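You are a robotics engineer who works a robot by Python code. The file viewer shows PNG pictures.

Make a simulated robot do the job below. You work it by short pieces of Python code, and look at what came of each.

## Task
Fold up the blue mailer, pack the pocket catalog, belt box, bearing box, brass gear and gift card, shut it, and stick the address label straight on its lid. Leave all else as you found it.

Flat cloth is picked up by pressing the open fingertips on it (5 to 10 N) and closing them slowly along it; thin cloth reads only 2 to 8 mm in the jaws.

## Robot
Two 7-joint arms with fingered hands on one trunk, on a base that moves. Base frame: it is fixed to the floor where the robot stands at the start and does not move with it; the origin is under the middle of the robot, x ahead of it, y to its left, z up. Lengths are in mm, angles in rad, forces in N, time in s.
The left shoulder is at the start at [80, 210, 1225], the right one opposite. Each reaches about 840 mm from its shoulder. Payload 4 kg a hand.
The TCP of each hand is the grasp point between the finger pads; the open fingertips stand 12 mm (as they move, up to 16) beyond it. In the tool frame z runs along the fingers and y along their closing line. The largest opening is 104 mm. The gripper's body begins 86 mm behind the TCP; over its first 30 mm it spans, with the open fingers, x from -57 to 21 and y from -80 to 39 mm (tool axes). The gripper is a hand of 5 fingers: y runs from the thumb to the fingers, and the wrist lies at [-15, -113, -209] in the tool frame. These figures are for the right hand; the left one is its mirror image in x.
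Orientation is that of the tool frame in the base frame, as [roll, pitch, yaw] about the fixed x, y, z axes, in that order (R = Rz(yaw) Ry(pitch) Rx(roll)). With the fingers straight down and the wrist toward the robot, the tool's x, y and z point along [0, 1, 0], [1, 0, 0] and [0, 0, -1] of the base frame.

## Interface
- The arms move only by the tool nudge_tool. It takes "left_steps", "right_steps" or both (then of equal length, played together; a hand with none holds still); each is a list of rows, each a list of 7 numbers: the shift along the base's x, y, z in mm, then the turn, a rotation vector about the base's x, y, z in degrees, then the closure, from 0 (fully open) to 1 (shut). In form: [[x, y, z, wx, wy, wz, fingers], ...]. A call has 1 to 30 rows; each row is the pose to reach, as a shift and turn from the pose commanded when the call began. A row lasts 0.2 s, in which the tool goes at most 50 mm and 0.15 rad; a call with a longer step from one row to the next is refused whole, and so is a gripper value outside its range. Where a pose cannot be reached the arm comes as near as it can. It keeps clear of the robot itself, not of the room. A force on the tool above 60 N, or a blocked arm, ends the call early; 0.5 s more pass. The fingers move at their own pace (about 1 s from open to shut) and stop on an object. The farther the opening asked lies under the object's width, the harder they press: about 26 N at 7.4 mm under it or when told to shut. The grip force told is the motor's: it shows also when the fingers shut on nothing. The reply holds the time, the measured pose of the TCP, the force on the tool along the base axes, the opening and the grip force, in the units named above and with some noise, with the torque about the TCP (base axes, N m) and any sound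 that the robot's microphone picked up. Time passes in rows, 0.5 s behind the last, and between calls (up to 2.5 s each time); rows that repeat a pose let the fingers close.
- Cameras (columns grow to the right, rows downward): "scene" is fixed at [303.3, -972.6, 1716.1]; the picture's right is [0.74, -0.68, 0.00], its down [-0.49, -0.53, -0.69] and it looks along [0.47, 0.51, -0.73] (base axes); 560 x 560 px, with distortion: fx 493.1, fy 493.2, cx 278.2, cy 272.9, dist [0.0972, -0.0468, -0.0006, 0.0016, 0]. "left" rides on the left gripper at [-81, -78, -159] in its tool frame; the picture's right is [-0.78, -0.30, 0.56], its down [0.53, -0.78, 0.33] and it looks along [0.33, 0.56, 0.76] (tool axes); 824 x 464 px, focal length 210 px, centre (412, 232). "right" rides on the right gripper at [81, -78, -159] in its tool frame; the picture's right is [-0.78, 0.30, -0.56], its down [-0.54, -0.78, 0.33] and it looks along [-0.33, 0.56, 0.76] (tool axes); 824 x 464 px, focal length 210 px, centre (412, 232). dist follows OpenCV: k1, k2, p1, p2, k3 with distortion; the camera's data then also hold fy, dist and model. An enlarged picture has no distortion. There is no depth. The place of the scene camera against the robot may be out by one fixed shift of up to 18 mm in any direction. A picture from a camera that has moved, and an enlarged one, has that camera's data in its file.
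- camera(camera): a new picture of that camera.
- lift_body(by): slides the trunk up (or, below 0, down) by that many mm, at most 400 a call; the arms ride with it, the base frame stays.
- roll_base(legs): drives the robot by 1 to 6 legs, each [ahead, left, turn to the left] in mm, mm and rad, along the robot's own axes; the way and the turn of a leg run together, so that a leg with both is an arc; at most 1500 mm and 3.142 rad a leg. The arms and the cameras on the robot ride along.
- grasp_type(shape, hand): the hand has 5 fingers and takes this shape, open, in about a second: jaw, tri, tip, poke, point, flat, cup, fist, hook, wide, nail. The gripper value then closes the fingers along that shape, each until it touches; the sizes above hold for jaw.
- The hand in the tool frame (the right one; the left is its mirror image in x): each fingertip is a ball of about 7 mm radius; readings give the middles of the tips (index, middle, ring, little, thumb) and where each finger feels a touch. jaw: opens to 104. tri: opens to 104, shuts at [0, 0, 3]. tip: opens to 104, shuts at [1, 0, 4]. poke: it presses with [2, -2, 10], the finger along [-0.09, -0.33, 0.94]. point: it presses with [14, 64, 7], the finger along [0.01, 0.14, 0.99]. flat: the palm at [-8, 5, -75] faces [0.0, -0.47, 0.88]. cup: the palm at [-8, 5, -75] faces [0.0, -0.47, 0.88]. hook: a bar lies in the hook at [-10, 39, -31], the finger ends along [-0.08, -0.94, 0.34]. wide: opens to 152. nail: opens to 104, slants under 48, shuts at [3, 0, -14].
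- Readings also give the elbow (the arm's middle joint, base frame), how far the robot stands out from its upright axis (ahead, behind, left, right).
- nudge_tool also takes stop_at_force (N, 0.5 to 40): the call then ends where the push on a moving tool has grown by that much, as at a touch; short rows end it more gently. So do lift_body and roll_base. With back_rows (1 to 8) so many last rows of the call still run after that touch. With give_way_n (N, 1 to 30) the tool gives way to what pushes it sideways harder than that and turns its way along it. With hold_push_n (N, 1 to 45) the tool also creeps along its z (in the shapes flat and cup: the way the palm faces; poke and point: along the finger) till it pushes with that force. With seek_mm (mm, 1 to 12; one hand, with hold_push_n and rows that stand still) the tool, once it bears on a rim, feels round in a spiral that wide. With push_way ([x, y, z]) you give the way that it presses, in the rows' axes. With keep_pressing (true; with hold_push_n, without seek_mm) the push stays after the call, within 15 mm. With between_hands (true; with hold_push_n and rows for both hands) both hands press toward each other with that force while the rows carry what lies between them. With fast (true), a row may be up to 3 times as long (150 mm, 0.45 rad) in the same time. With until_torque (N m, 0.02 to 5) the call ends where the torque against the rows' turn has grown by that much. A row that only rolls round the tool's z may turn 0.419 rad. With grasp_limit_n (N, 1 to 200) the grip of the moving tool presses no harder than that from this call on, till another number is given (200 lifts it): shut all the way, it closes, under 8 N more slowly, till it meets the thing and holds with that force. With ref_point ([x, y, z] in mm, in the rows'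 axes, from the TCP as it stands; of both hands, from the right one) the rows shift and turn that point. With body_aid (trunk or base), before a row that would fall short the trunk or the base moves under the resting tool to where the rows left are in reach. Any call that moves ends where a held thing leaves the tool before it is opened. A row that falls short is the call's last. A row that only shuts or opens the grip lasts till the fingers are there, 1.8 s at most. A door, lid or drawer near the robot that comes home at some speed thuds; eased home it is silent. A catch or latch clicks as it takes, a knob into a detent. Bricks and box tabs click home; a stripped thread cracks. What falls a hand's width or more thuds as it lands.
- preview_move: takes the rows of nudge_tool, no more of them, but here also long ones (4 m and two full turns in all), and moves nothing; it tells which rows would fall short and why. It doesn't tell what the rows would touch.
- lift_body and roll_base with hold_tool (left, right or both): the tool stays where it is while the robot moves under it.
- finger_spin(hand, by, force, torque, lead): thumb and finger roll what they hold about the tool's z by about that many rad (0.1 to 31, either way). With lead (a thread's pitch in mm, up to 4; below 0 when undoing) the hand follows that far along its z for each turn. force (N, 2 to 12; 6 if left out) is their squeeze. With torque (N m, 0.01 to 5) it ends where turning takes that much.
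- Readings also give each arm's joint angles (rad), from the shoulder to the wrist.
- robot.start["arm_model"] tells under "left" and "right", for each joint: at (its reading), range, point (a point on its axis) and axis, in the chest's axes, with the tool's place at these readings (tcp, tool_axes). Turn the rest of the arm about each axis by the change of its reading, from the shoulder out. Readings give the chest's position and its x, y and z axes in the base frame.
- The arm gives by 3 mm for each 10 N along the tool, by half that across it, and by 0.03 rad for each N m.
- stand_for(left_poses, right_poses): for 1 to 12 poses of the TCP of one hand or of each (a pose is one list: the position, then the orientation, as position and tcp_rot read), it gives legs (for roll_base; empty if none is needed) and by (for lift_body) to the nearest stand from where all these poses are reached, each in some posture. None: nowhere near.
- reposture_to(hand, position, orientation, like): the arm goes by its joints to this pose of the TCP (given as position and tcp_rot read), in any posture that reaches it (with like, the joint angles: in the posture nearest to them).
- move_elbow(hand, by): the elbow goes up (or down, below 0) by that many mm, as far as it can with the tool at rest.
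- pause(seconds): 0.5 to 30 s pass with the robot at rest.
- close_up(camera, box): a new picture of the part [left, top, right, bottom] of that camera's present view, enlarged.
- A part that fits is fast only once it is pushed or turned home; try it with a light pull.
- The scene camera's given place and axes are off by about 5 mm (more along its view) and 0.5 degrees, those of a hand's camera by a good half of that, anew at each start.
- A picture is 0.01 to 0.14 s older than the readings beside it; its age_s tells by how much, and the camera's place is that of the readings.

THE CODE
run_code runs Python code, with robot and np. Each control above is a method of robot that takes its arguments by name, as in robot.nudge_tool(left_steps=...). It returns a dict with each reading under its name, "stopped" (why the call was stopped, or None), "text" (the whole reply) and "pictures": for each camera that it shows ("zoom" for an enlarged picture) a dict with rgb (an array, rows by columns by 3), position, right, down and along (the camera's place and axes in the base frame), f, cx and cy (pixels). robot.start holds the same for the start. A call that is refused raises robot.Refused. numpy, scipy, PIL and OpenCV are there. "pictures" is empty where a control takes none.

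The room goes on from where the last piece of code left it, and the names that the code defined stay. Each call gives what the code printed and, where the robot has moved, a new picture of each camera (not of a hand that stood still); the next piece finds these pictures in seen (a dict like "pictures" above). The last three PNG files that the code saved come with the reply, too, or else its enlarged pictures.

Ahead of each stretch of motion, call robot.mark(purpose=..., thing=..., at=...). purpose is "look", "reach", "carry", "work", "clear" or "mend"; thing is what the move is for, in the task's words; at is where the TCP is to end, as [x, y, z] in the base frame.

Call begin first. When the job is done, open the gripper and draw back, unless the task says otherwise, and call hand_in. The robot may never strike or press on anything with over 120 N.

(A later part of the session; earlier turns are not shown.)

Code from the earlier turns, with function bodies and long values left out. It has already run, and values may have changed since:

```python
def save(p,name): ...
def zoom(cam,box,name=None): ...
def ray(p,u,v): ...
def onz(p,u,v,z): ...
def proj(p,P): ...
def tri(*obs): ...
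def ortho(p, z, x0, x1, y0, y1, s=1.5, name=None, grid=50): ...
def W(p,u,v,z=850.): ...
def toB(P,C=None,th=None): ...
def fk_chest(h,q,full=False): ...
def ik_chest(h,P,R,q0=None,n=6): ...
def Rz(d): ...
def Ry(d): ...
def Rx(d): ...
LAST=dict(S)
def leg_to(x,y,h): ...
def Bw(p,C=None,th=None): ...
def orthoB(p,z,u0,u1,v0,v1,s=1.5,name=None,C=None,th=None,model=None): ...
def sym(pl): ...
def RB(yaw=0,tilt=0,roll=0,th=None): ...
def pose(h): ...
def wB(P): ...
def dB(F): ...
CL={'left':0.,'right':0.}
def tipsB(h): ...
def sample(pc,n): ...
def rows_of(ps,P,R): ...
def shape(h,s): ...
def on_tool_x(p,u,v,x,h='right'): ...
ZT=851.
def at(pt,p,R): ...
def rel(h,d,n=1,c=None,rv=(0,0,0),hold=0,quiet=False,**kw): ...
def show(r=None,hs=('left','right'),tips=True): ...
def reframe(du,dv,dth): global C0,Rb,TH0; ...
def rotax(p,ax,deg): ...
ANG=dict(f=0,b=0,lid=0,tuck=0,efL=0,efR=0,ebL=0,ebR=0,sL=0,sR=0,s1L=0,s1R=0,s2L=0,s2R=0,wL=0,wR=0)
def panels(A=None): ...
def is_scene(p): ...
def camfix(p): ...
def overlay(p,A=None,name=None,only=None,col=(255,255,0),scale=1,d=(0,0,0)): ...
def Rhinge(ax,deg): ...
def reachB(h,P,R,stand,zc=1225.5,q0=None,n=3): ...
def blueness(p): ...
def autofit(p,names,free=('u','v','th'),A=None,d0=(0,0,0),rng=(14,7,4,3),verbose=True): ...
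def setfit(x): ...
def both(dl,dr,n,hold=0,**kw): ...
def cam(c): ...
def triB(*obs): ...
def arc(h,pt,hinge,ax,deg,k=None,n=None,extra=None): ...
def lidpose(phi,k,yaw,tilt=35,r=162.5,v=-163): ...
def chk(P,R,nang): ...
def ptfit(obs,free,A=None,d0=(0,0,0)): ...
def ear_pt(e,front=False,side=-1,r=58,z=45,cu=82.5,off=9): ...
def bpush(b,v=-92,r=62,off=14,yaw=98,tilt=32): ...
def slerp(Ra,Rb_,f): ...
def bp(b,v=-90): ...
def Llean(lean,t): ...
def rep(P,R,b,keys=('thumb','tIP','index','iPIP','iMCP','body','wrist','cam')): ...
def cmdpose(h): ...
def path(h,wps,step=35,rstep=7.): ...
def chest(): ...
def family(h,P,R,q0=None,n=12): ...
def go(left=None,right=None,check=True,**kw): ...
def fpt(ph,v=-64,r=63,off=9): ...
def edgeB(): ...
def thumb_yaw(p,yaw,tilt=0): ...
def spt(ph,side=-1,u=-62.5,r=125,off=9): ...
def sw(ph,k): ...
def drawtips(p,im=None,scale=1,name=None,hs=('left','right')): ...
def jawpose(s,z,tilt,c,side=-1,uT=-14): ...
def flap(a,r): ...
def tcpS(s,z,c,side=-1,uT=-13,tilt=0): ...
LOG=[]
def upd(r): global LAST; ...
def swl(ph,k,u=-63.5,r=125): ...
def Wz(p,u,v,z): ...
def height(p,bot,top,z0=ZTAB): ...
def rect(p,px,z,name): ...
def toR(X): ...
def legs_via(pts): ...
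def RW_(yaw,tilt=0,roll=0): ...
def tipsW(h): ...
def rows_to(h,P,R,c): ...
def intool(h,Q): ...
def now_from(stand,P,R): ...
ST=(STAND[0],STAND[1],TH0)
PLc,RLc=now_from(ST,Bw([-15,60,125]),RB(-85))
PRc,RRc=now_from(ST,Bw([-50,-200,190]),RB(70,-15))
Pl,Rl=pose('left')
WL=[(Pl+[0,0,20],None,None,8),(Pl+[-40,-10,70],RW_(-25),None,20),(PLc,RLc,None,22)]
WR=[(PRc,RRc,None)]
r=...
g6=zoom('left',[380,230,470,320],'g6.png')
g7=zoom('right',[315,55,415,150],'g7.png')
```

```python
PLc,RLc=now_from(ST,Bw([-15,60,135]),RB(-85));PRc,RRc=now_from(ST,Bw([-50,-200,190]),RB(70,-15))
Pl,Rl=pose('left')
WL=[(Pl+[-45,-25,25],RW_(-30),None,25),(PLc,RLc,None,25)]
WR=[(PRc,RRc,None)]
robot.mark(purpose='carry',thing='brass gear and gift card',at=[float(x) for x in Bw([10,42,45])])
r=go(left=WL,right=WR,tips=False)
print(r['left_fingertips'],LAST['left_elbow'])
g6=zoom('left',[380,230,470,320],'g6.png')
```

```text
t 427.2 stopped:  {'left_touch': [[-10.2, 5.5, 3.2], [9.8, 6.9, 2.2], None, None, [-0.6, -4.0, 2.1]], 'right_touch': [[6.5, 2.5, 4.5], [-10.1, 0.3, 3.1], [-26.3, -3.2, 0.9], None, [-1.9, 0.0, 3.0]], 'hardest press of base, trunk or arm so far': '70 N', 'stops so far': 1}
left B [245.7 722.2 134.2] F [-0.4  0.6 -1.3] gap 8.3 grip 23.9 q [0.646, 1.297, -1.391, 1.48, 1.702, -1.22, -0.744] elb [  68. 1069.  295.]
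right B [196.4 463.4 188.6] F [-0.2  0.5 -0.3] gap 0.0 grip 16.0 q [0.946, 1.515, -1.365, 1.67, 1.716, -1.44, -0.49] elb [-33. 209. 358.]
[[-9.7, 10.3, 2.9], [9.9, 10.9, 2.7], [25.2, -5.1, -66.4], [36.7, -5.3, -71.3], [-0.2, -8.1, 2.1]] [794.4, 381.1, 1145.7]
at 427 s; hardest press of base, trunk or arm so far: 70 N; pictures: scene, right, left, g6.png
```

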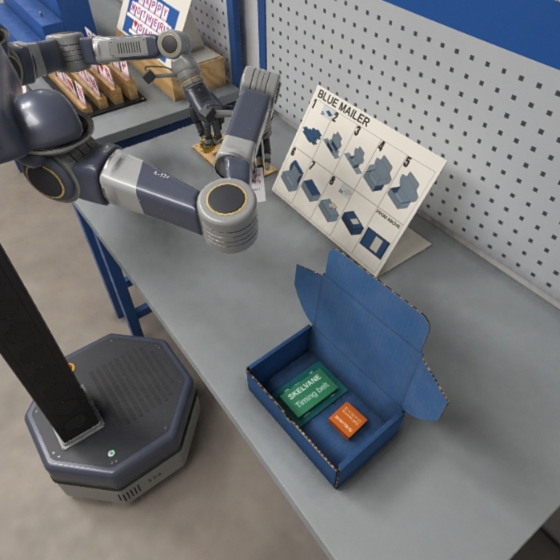

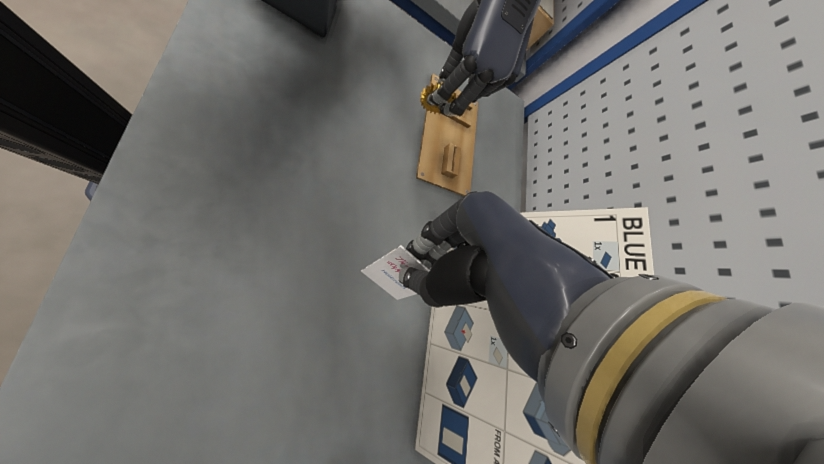

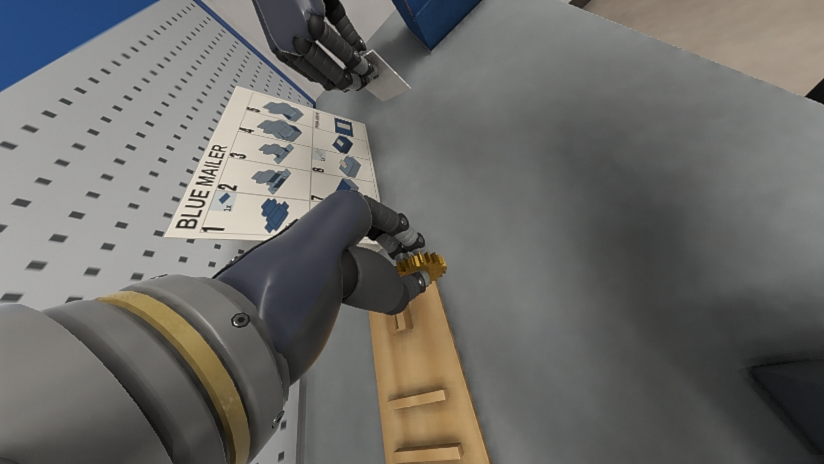

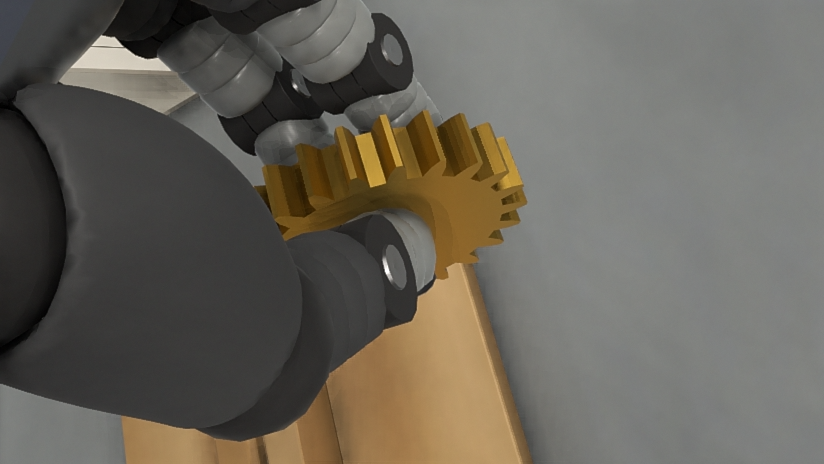

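```python
v1=Bw([-485,480,0])
r=upd(robot.roll_base(legs=legs_via([(v1[0],v1[1],-0.085),ST])))
show(r,tips=False);print(LAST['robot x, y, heading'])
i_lab3=zoom('scene',[55,130,145,210],'ilab3.png')
g7=zoom('right',[400,55,490,135],'g7.png')
```

```text
t 432.5 stopped:  {'left_touch': [[-8.8, 4.8, 2.6], [9.7, 6.2, 2.0], None, None, [1.2, -5.2, 1.7]], 'right_touch': [[5.4, 2.4, 3.8], [-10.0, -1.0, 2.8], [-25.7, -2.9, 0.5], None, [-0.5, -0.5, 3.4]], 'hardest press of base, trunk or arm so far': '70 N', 'stops so far': 1}
left B [-17.8  63.  133.8] F [-0.3  0.2 -2. ] gap 7.8 grip 24.2 q [0.646, 1.297, -1.391, 1.48, 1.7, -1.22, -0.742] elb [-208.  403.  295.]
right B [ -52.9 -197.8  188.9] F [0.3 0.5 0.2] gap 0.0 grip 16.0 q [0.946, 1.515, -1.365, 1.67, 1.716, -1.44, -0.49] elb [-274. -460.  357.]
[159.9, -644.0, -0.061]
at 432 s; hardest press of base, trunk or arm so far: 70 N; pictures: scene, right, left, ilab3.png, g7.png
```

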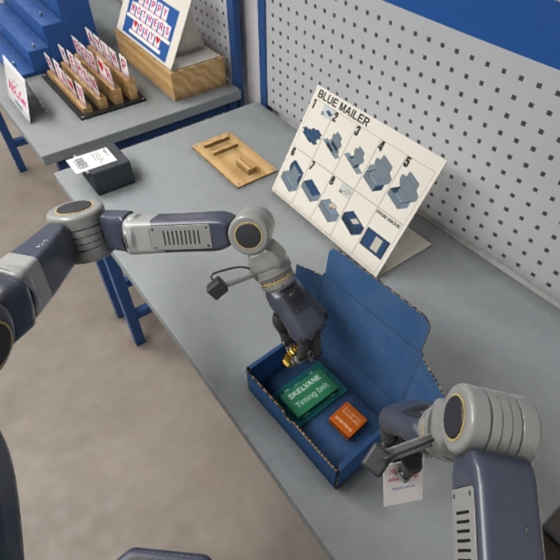

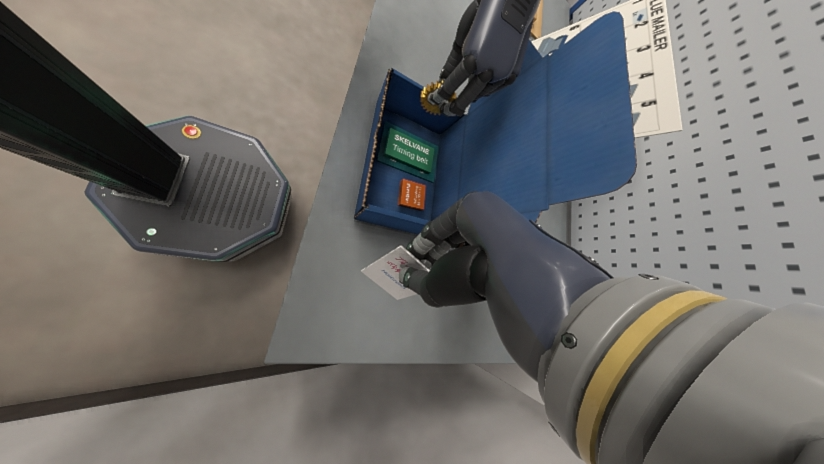

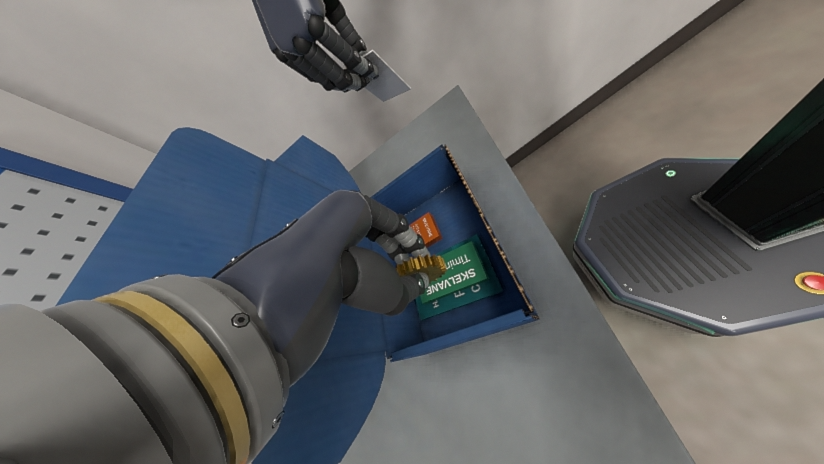

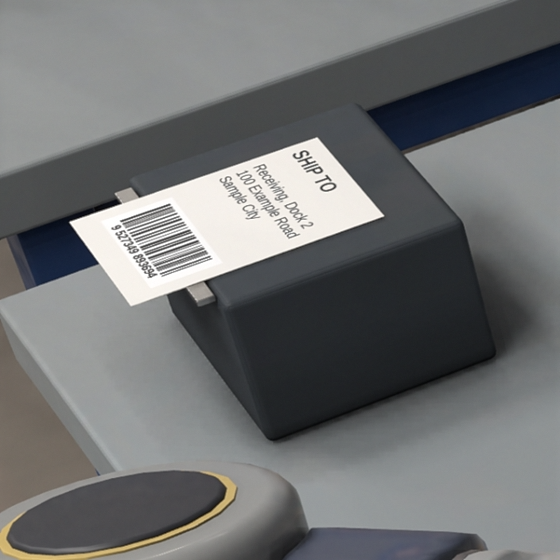

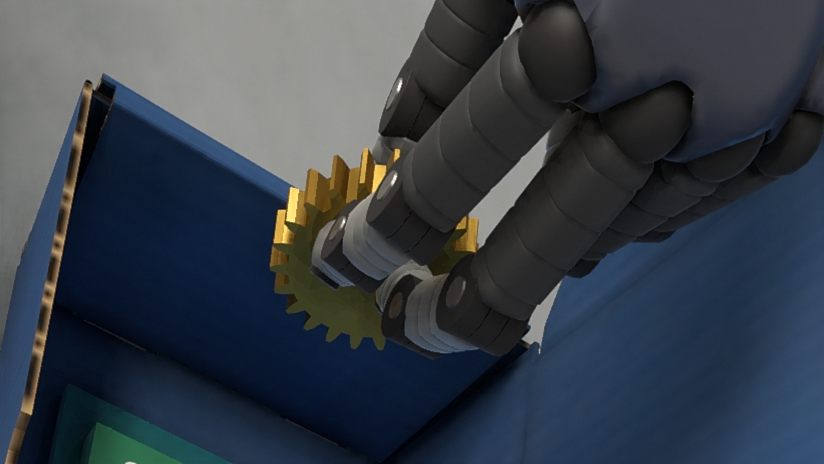

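```python
Q=np.array([wB(onz(seen['right'],*q,ZT+20)) for q in [(391,126),(437,148),(434,171),(385,153)]]);print(Q.round(0))
RGp=RB(-90,-30,3)
robot.mark(purpose='carry',thing='brass gear',at=[float(x) for x in Bw([3,43,47])])
r=go(left=[(Bw([0,48,105]),RB(-90,-20,3),None),(Bw([3,44,60]),RGp,None,20)],tips=False)
if not r['stopped']: r=rel('left',[0,0,-18],n=4,stop_at_force=1.5)
```

```text
[[-46.  70.  20.]
 [ 60.  68.  20.]
 [ 59.  14.  20.]
 [-49.  12.  20.]]
t 434.7 stopped:  {'left_touch': [[-6.9, 5.1, 3.3], [9.2, 6.2, 2.6], None, None, [1.0, -4.5, 2.2]], 'right_touch': [[6.5, 2.2, 3.3], [-9.7, 0.0, 2.9], [-25.9, -2.9, -0.7], None, [-1.0, 0.6, 3.2]], 'hardest press of base, trunk or arm so far': '70 N', 'stops so far': 1}
left B [ 3.9 44.9 57.3] F [ 0.4 -0.6 -1.2] gap 8.5 grip 24.0 q [0.232, 1.396, -1.623, 1.203, 1.454, -1.33, -0.611] elb [-143.  299.  327.]
t 435.9 stopped: stopped in row 4 (left hand): the force on the tool changed by as much as was asked; the commanded pose now li {'left_touch': [[-6.8, 5.3, 2.8], [9.7, 5.9, 2.4], None, None, [1.1, -4.5, 1.2]], 'right_touch': [[6.0, 2.7, 3.8], [-10.3, -0.4, 3.4], [-25.6, -3.4, -0.3], None, [-0.7, -0.6, 3.5]], 'hardest press of base, trunk or arm so far': '70 N', 'stops so far': 1}
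left B [ 4.5 44.  53.2] F [ 0.3 -0.7 -0.2] gap 8.3 grip 23.8 q [0.225, 1.381, -1.627, 1.19, 1.443, -1.321, -0.616] elb [-144.  298.  325.]
   tips [[-3.4, 38.1, 46.5], [14.3, 36.7, 47.6], [26.3, 14.7, 114.3], [37.5, 12.2, 119.2], [5.5, 52.9, 56.1]]
at 436 s; hardest press of base, trunk or arm so far: 70 N; pictures: scene, left
```

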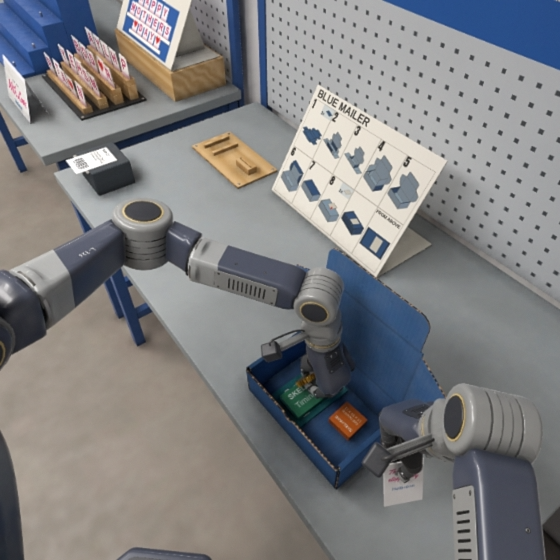

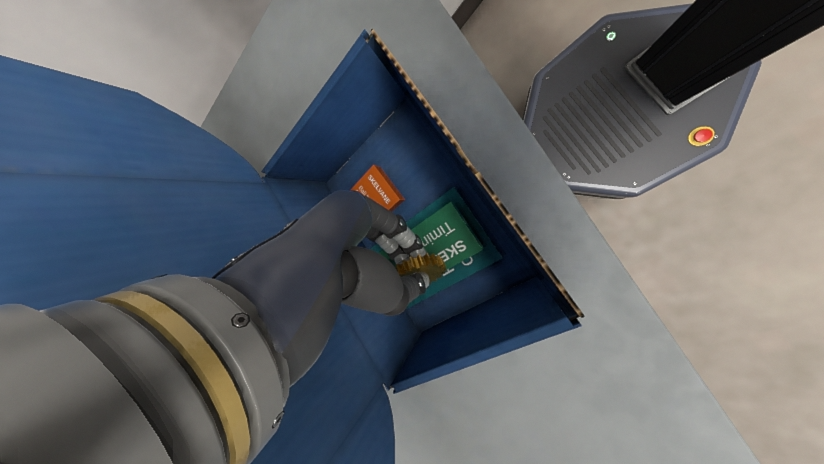

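```python
robot.mark(purpose='clear',thing='brass gear',at=[float(x) for x in Bw([-30,230,150])])
r=go(left=[(Bw([4,43,52]),RGp,0.85,1),(Bw([4,36,51]),RGp,0.68,4),(Bw([4,10,50]),RGp,0.6,7),(Bw([0,5,75]),RGp,0.6,20),(Bw([-15,30,130]),RB(-90,-15,3),0.6)],tips=False)
```

```text
t 438.6 stopped:  {'right_touch': [[6.1, 1.5, 4.6], [-11.4, -0.8, 2.5], [-26.5, -3.2, 0.2], None, [-1.0, -1.0, 2.4]], 'hardest press of base, trunk or arm so far': '70 N', 'stops so far': 1}
left B [-14.6  29.6 127.7] F [0.4 0.4 0.7] gap 41.7 grip 0.0 q [0.398, 1.414, -1.456, 1.398, 1.569, -1.312, -0.625] elb [-161.  345.  332.]
at 439 s; hardest press of base, trunk or arm so far: 70 N; pictures: scene, left
```

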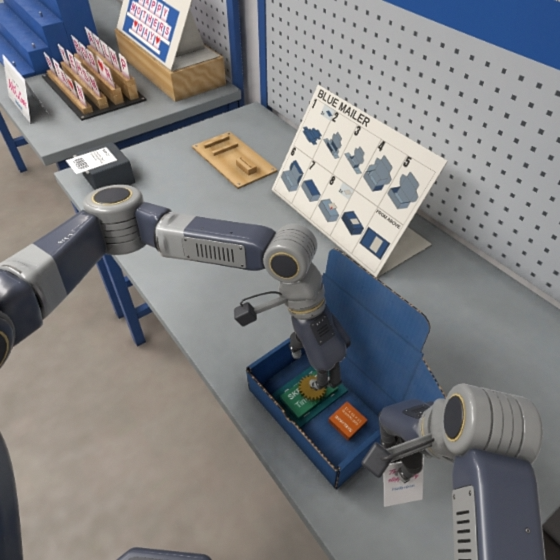

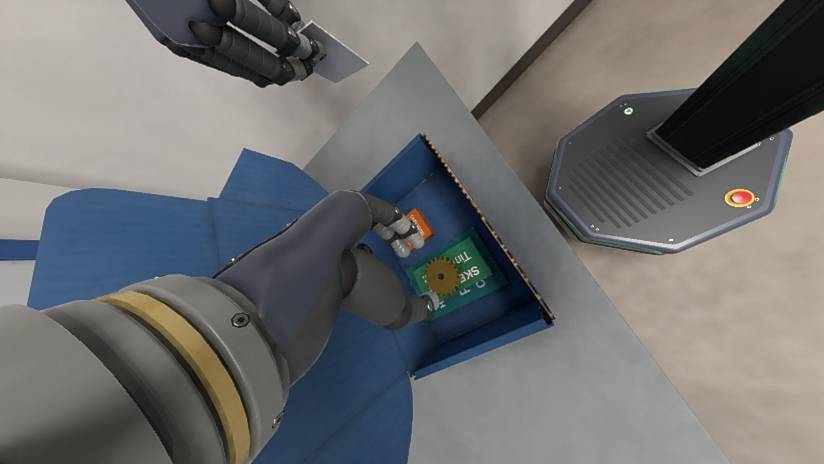

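```python
P,_=panels({**ANG,'wL':0,'wR':0,'lid':0,'b':90})
for n in P:
    if n in('lid','tuck','wL','wR','f','b','sL','s1L','s2L'): print(n,np.array(P[n]).round(1).tolist())
print('gear',wB(onz(seen['left'],440,277,ZT+31)))
```

```text
lid [[79.0, -111.0, 79.0], [79.0, -111.0, 229.5], [79.0, 111.0, 229.5], [79.0, 111.0, 79.0]]
tuck [[79.0, -104.0, 229.5], [79.0, -104.0, 282.5], [79.0, -98.0, 295.5], [79.0, -85.0, 301.5], [79.0, 85.0, 301.5], [79.0, 98.0, 295.5], [79.0, 104.0, 282.5], [79.0, 104.0, 229.5]]
wL [[79.0, 111.0, 79.5], [79.0, 132.0, 88.5], [79.0, 151.0, 103.5], [79.0, 167.0, 122.5], [79.0, 180.0, 144.5], [79.0, 180.0, 197.5], [79.0, 111.0, 222.5]]
sL [[-78.5, 121.5, 1.5], [78.5, 121.5, 1.5], [78.5, 121.5, 81.0], [-78.5, 121.5, 81.0]]
s1L [[-74.0, 121.5, 81.0], [74.0, 121.5, 81.0], [74.0, 115.0, 81.0], [-74.0, 115.0, 81.0]]
s2L [[-74.0, 115.0, 81.0], [74.0, 115.0, 81.0], [71.5, 115.0, 4.5], [55.0, 115.0, 4.5], [54.0, 115.0, 1.5], [28.0, 115.0, 1.5], [27.0, 115.0, 4.5], [-27.0, 115.0, 4.5], [-28.0, 115.0, 1.5], [-54.0, 115.0, 1.5], [-55.0, 115.0, 4.5], [-71.5, 115.0, 4.5]]
wR [[79.0, -111.0, 79.5], [79.0, -132.0, 88.5], [79.0, -151.0, 103.5], [79.0, -167.0, 122.5], [79.0, -180.0, 144.5], [79.0, -180.0, 197.5], [79.0, -111.0, 222.5]]
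gear [ 6.58 34.78 31.  ]
at 439 s; hardest press of base, trunk or arm so far: 70 N; pictures: none, as the robot has not moved
```

```python
import ast,re
def parse(t):
    d={}
    for l in t.split('\n'):
        if ':' in l:
            k,v=l.split(':',1)
            try: d[k]=ast.literal_eval(v.strip())
            except Exception: d[k]=v.strip()
    return d
for i,t in enumerate(LOG):
    d=parse(t)
    if 'left_position' not in d: continue
    s=''
    for h in('left','right'):
        F=np.array(d.get(h+'_mean force',d[h+'_wrist_force']))
        if np.linalg.norm(F)>1.6: s+=' %s %s P%s F%s'%(h[0],d[h+'_shape'],np.round(np.array(d[h+'_position'])-[0,0,ZT]).astype(int).tolist(),F.round(1).tolist())
    if s: print(i,d['t'],s)
```

```text
0 263.8  l jaw P[586, -628, 12] F[1.3, 0.2, 22.7]
2 272.9  r jaw P[567, -716, 11] F[-3.2, -2.0, 22.2]
3 273.8  r jaw P[567, -716, 11] F[-6.2, -4.0, 24.8]
4 277.5  r jaw P[569, -715, 10] F[1.3, 0.8, 23.5]
5 281.5  l nail P[587, -574, 31] F[-0.5, 0.8, -1.4] r jaw P[568, -715, 11] F[1.1, 0.8, 23.7]
6 287.0  l nail P[524, -505, 52] F[0.2, 1.3, 2.3] r jaw P[566, -715, 11] F[0.3, -0.4, 25.6]
7 288.9  r jaw P[567, -717, 12] F[-0.3, -1.7, 24.8]
8 293.6  r jaw P[567, -716, 12] F[0.1, -1.3, 24.6]
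9 297.7  r jaw P[567, -716, 12] F[0.7, -1.9, 22.3]
10 302.8  l nail P[561, -552, 113] F[0.6, 5.7, -2.3] r jaw P[567, -716, 12] F[-0.8, -1.6, 23.0]
11 308.7  r jaw P[567, -716, 12] F[0.4, -2.7, 23.5]
12 310.0  r jaw P[567, -716, 12] F[0.5, -0.4, 23.5]
13 316.5  l jaw P[582, -559, 45] F[1.3, 10.1, 7.9] r jaw P[568, -716, 12] F[-1.6, -3.5, 24.0]
14 321.7  l jaw P[583, -550, 39] F[2.1, 1.9, 0.0] r jaw P[567, -716, 12] F[-2.2, -2.4, 24.9]
15 326.0  l jaw P[583, -547, 40] F[1.4, 2.8, -1.3] r jaw P[567, -716, 12] F[-1.1, -2.8, 25.0]
16 330.6  l jaw P[582, -550, 40] F[0.6, 7.4, 2.7] r jaw P[567, -716, 12] F[-1.9, -3.3, 24.6]
17 334.9  l jaw P[583, -555, 40] F[-0.6, 0.2, 5.2]
18 336.3  l jaw P[660, -563, 40] F[-1.6, 0.4, 2.1]
40 399.8  l jaw P[1222, 163, 11] F[0.4, 0.7, 2.0]
41 402.6  l jaw P[1223, 163, 11] F[0.8, 0.1, 1.8]
53 423.7  l tri P[1058, 141, 72] F[1.2, 0.6, -1.4]
55 432.5  l tri P[653, -618, 134] F[-0.3, 0.2, -2.0]
at 439 s; hardest press of base, trunk or arm so far: 70 N; pictures: none, as the robot has not moved
```

```python
c5=zoom('right',[345,215,465,315],'c5.png');c6=zoom('left',[290,10,390,100],'c6.png')
RCp=RB(90,-48,0)@Rz(-10)
CE=np.array([-2.8,-4,62.2])
RLw=RB(-25,47)
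PL0=at([-14,64,0],[90,225,170],RLw);print(wB(PL0))
WL=[(Bw([-40,200,150]),RB(-50,20),0.6),(PL0,RLw,0.6)]
WR=[(at(CE,[-25,-90,125],RB(88,-30)@Rz(-8)),RB(88,-30)@Rz(-8),None),(at(CE,[3,-62,75],RCp),RCp,None),(at(CE,[5,-64,30],RCp),RCp,None,20)]
print([wB(w[0]).round(0) for w in WR])
go(left=WL,right=WR,preview=True)
```

```text
[ 56.36 256.13 123.19]
[array([-27., -56., 177.]), array([ -0., -13., 114.]), array([  2., -15.,  69.])]
preview n=13: every row is in reach
at 439 s; hardest press of base, trunk or arm so far: 70 N; pictures: scene, c5.png, c6.png
```

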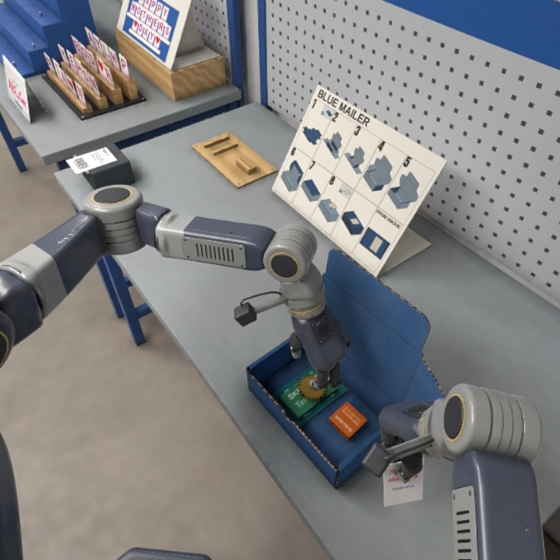

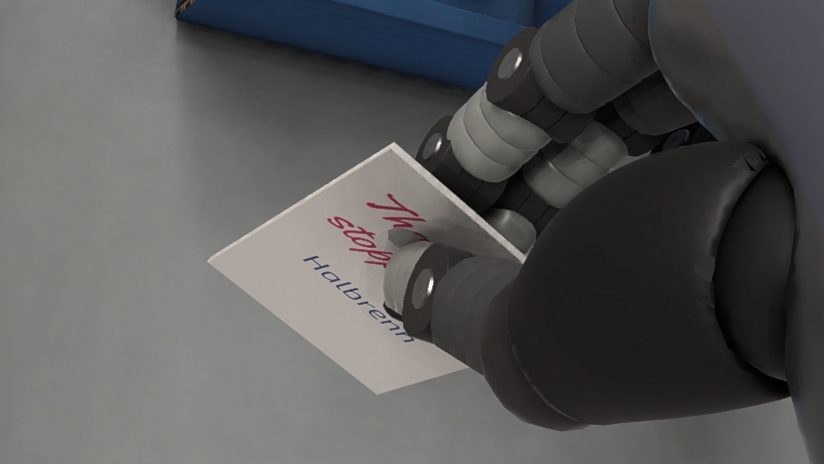

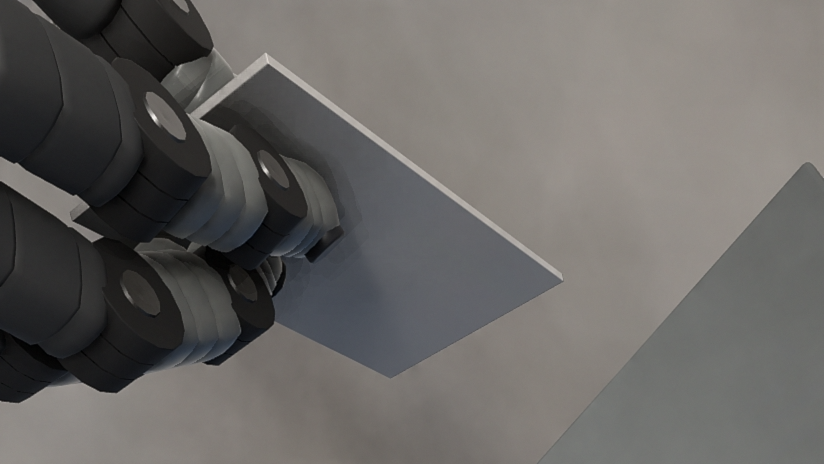

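```python
robot.mark(purpose='carry',thing='gift card',at=[float(x) for x in at(CE,[5,-64,18],RCp)])
r=go(left=WL,right=WR,tips=False)
if not r['stopped']: r=rel('right',[0,0,-13],n=3,stop_at_force=1.0)
```

```text
t 442.4 stopped:  {'right_touch': [[6.3, 2.2, 4.0], [-9.9, -1.0, 4.0], [-26.5, -3.2, 0.1], None, [-1.3, -1.2, 3.5]], 'hardest press of base, trunk or arm so far': '70 N', 'stops so far': 1}
left B [ 56.  257.2 121.9] F [-0.3 -0.4  0. ] gap 41.7 grip 0.0 q [1.548, 0.518, -1.415, 1.665, 1.628, -0.56, -1.091] elb [-444.  363.  119.]
right B [  2.  -16.3  71.2] F [-0.3 -0.9 -0.6] gap 0.0 grip 16.1 q [-0.15, 1.447, -1.698, 0.763, 1.538, -1.609, -0.787] elb [-133. -181.  344.]
t 443.4 stopped:  {'right_touch': [[5.6, 1.1, 4.1], [-10.5, -1.1, 3.2], [-26.8, -3.4, 0.7], None, [-0.9, -1.6, 3.2]], 'hardest press of base, trunk or arm so far': '70 N', 'stops so far': 1}
right B [  1.6 -16.   57.5] F [0.3 1.  0. ] gap 0.0 grip 15.8 q [-0.157, 1.426, -1.707, 0.747, 1.531, -1.587, -0.792] elb [-134. -180.  336.]
   tips [[-4.1, -15.7, 51.2], [11.6, -14.2, 50.0], [27.5, -11.3, 52.0], [42.5, -1.1, 59.2], [3.1, -22.7, 59.8]]
at 443 s; hardest press of base, trunk or arm so far: 70 N; pictures: scene, right, left
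```

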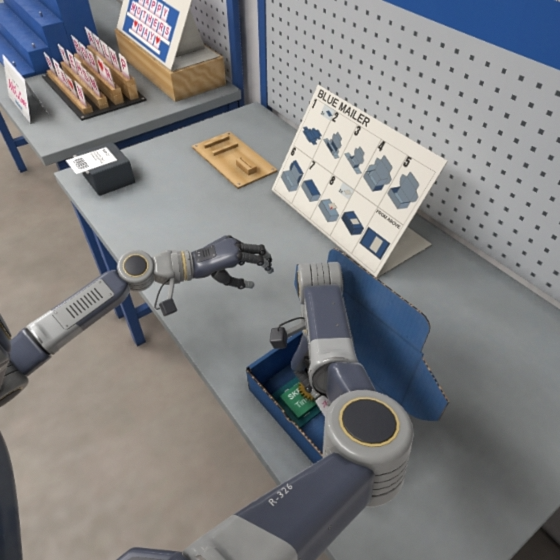

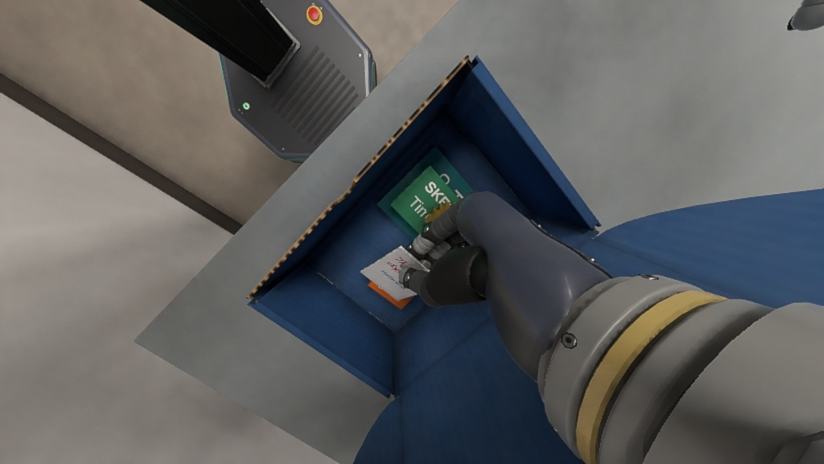

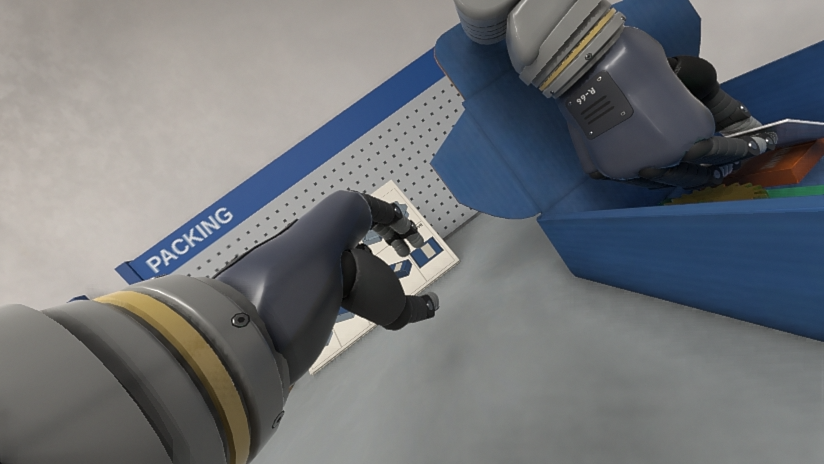

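```python
robot.mark(purpose='clear',thing='gift card',at=[float(x) for x in Bw([-40,-20,170])])
r=go(right=[(Bw([2,-16,58]),RCp,0.85,1),(Bw([2,-2,64]),RCp,0.8,10),(Bw([0,14,78]),RCp,0.8,12),(Bw([-10,10,125]),RB(85,-35),0.8),(Bw([-50,-20,185]),RB(60,-10),0.8)],tips=False)
```

```text
t 446.4 stopped:  {'hardest press of base, trunk or arm so far': '70 N', 'stops so far': 1}
right B [-49.  -19.3 183.3] F [ 0.3 -0.1 -0.5] gap 19.7 grip 0.0 q [0.52, 1.553, -1.445, 1.679, 1.517, -1.229, 0.108] elb [-183. -371.  373.]
at 446 s; hardest press of base, trunk or arm so far: 70 N; pictures: scene, right
```

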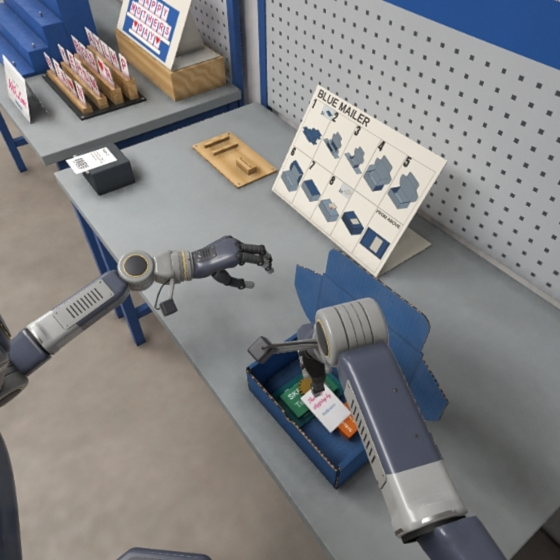

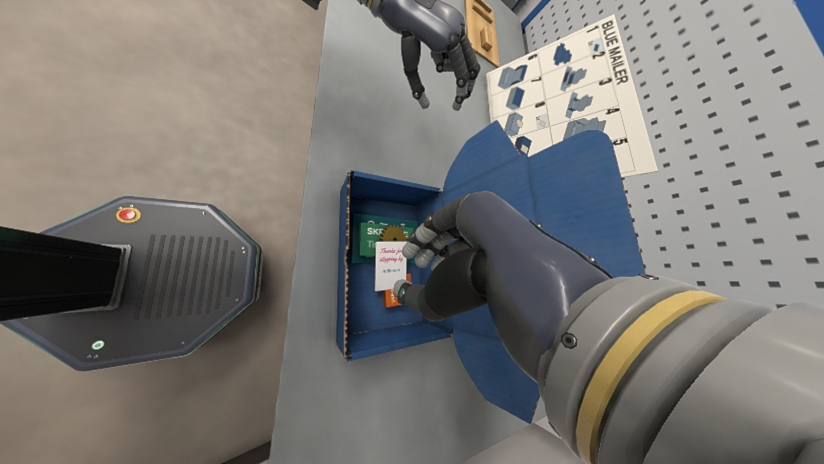

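```python
robot.mark(purpose='reach',thing='tuck flap of the lid',at=[float(x) for x in Bw([45,-30,270])])
r=shape('right','point');print(r['right_fingertips'])
r=shape('left','point');print(r['left_fingertips'])
pr=cam('right');pl=cam('left')
overlay(pr,ANG,'or.png',scale=1.6);overlay(pl,ANG,'ol.png',scale=1.6)
zz=zoom('right',[360,0,500,130],'zz.png')
```

```text
[[14.3, 64.4, -1.7], [-10.5, -7.4, -55.2], [-25.0, -10.1, -59.9], [-37.0, -9.9, -60.4], [18.0, 32.8, -26.4]]
[[-13.5, 65.8, -1.2], [9.6, -6.1, -55.7], [25.7, -11.2, -57.7], [37.2, -11.5, -61.2], [-17.9, 34.1, -25.6]]
at 450 s; hardest press of base, trunk or arm so far: 70 N; pictures: scene, right, left, or.png, ol.png, zz.png
```

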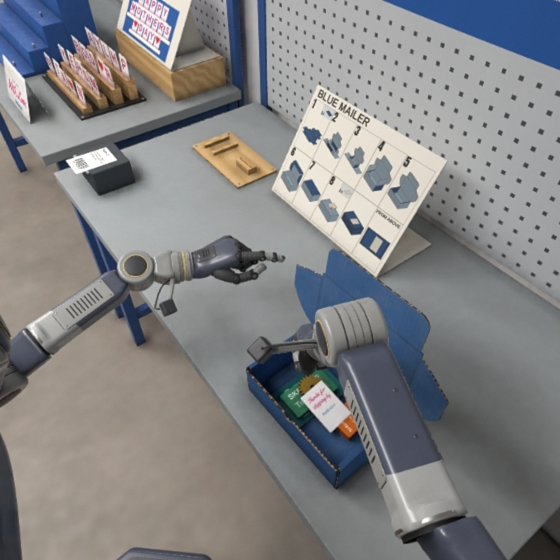

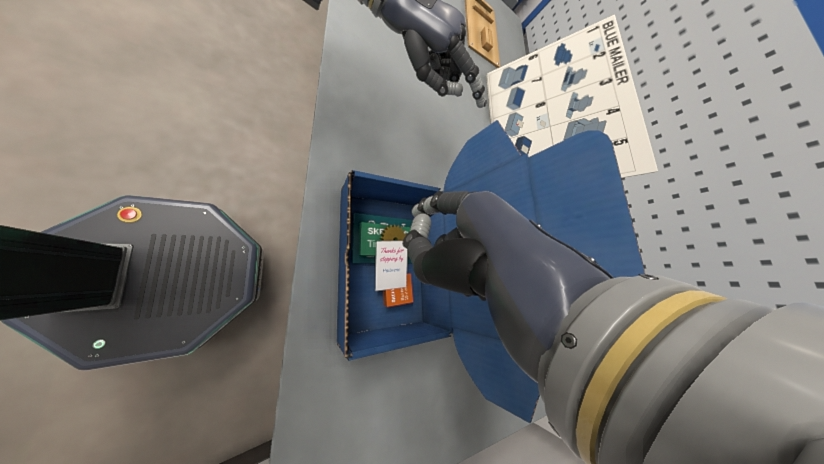

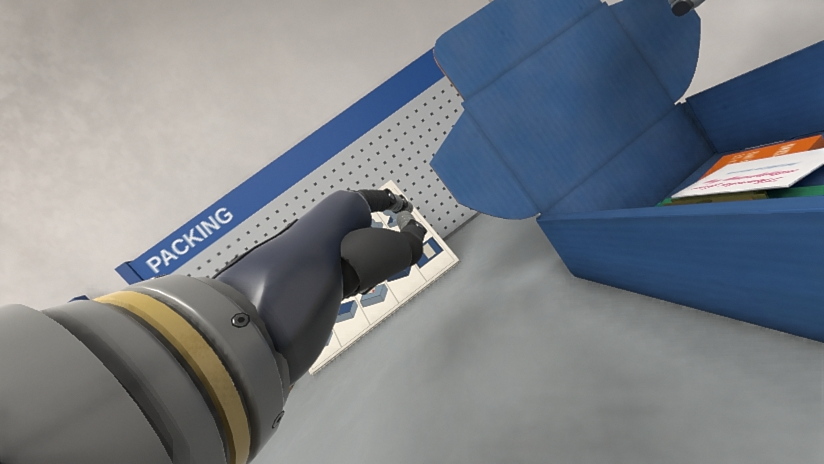

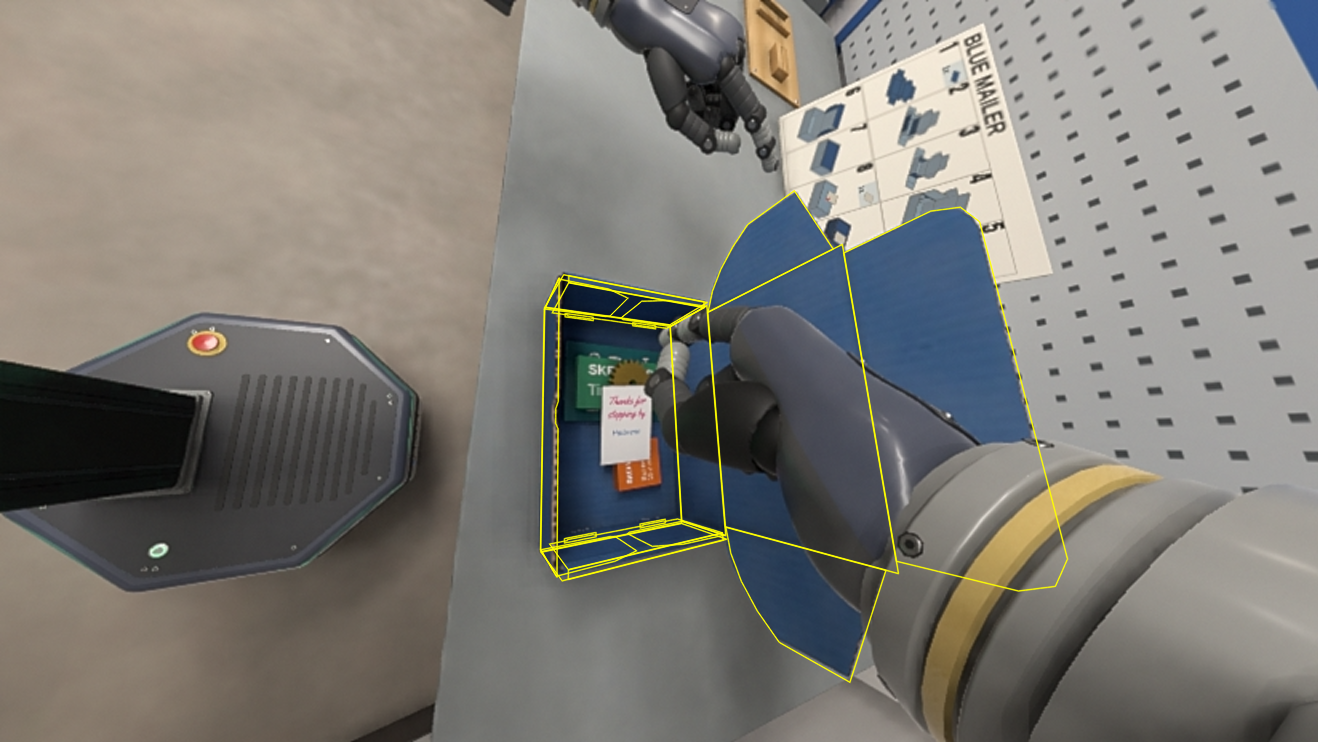

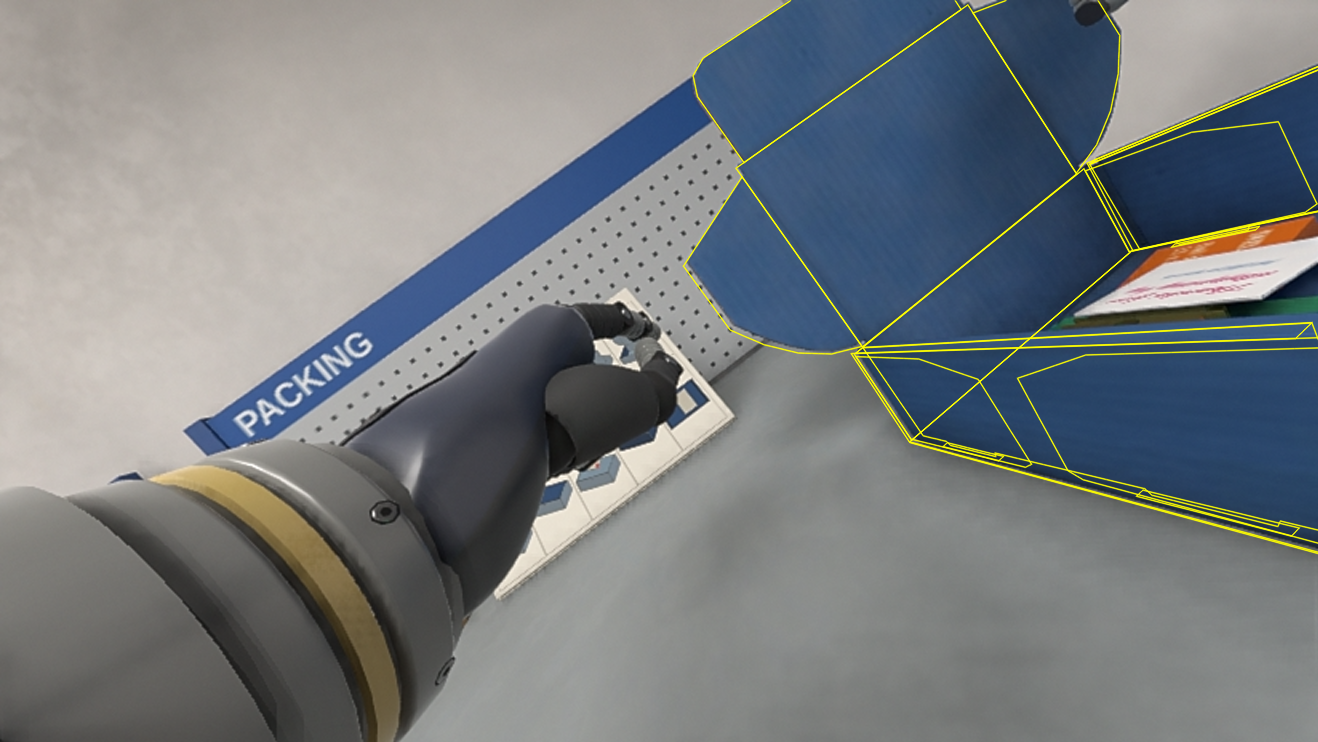

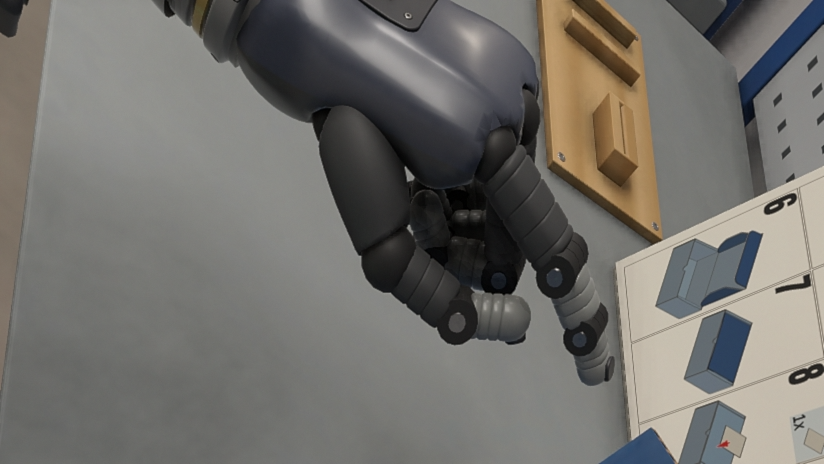

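```python
PT={'right':np.array([14.2,64.8,-1.4]),'left':np.array([-13.8,65.2,-1.3])}
def tw(h,p,R,step=None):
    w=(at(PT[h],p,R),R,None);return w if step is None else w+(step,)
def tipB(h): return tipsB(h)[0]
HG=np.array([79.8,79.])
def tuckball(lam,beta,r=57,off=(17.4,1.8)):
    l=np.radians(lam);w=np.radians(lam+beta);c=HG+150.5*np.array([-np.sin(l),np.cos(l)]);d=np.array([-np.sin(w),np.cos(w)]);n=np.array([np.cos(w),np.sin(w)])
    return c+72*d+off if lam+beta<=65 else c+r*d+9*n
RT=RB(10,57);VT=-15
def tk(l,b,s=8): q=tuckball(l,b);return tw('right',[q[0],VT,q[1]],RT,s)
W0=[tw('right',[10,-10,270],RB(30,30)),tw('right',[70,VT,322],RT),tw('right',[111,VT,316],RT,20),tw('right',[111,VT,303],RT,7)]
W1=[tk(-1,5),tk(2,15),tk(4,28),tk(5,42)];W2=[tk(6,55),tk(7,66),tk(8,78)]
print([tuckball(*x).round(1) for x in[(-3.3,0),(-1,5),(2,15),(4,28),(5,42),(6,55),(7,66),(8,78)]])
go(right=W0+W1+W2,preview=True)
robot.mark(purpose='work',thing='tuck flap of the lid',at=[float(x) for x in W2[-1][0]])
r=go(right=W0+W1)
print(tipB('right'))
zs=zoom('scene',[235,220,455,495]);overlay(zs,{**ANG,'lid':5.6,'tuck':42},'os.png',scale=1.5)
```

```text
[array([110. , 302.9]), array([ 94.8, 303.1]), array([ 70.9, 300.1]), array([ 48.5, 292. ]), array([ 31.4, 279.8]), array([ 18.5, 265.4]), array([  9.6, 253.7]), array([  2.6, 241. ])]
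preview n=33: every row is in reach
t 455.5 stopped:  {'right_touch': [[13.8, 58.6, -16.7], None, None, None, None], 'hardest press of base, trunk or arm so far': '70 N', 'stops so far': 1}
right B [ -1.5 -33.9 230.2] F [-3.5  0.8 11.9] gap 0.0 grip 0.0 q [0.871, 0.632, -1.78, 2.096, -0.827, -0.995, 1.271] elb [-328. -357.  141.]
   tips [[30.5, -14.5, 288.3], [-51.2, -53.1, 254.6], [-54.2, -69.0, 254.7], [-56.1, -81.3, 256.5], [-11.6, -17.1, 271.0]]
[ 30.51 -14.48 288.31]
at 456 s; hardest press of base, trunk or arm so far: 70 N; pictures: scene, right, os.png
```

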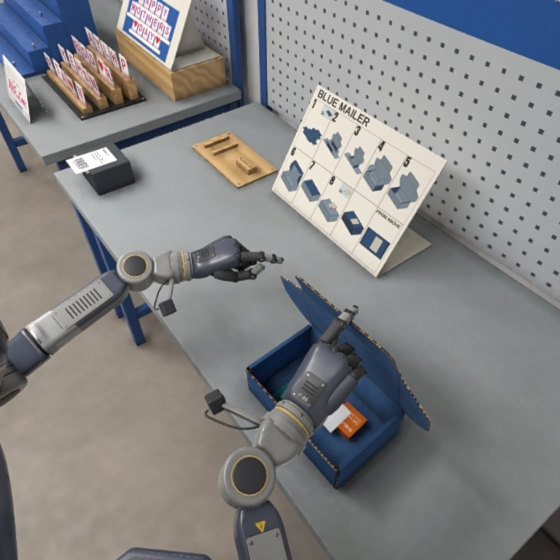

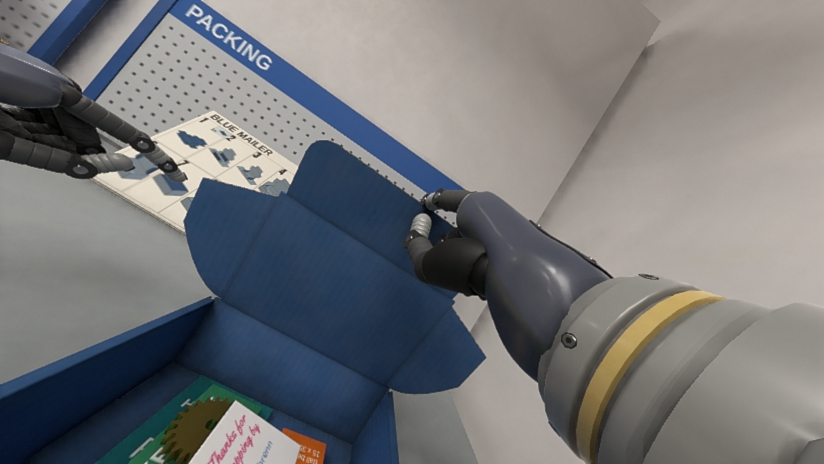

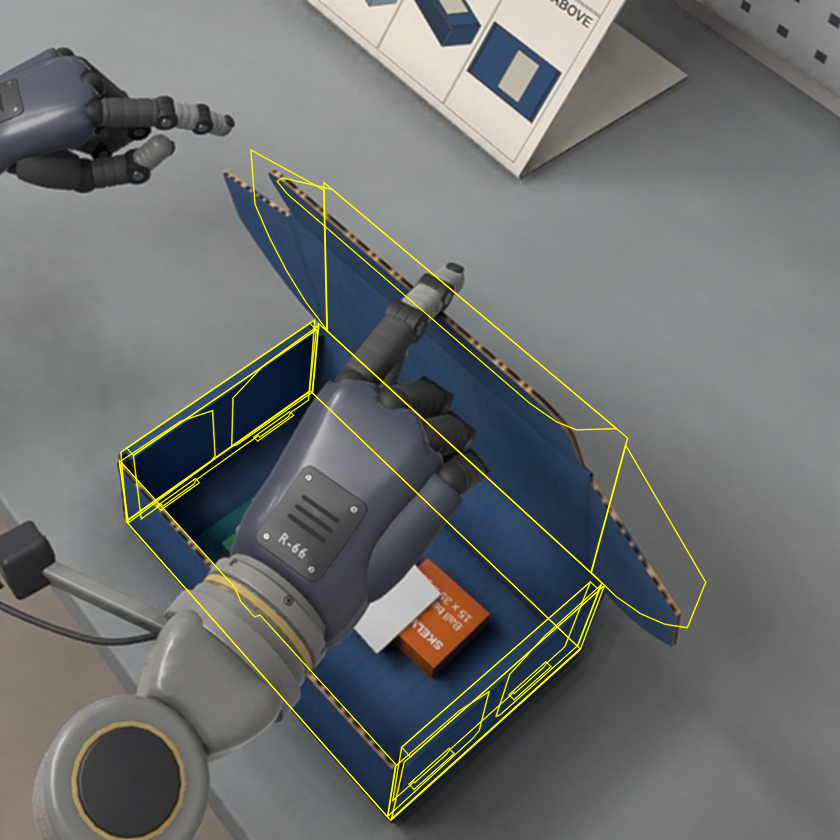

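```python
z1=zoom('right',[170,120,500,410],'z1.png')
z2=zoom('left',[400,0,824,260],'z2.png')
```

```text
at 456 s; hardest press of base, trunk or arm so far: 70 N; pictures: z1.png, z2.png
```

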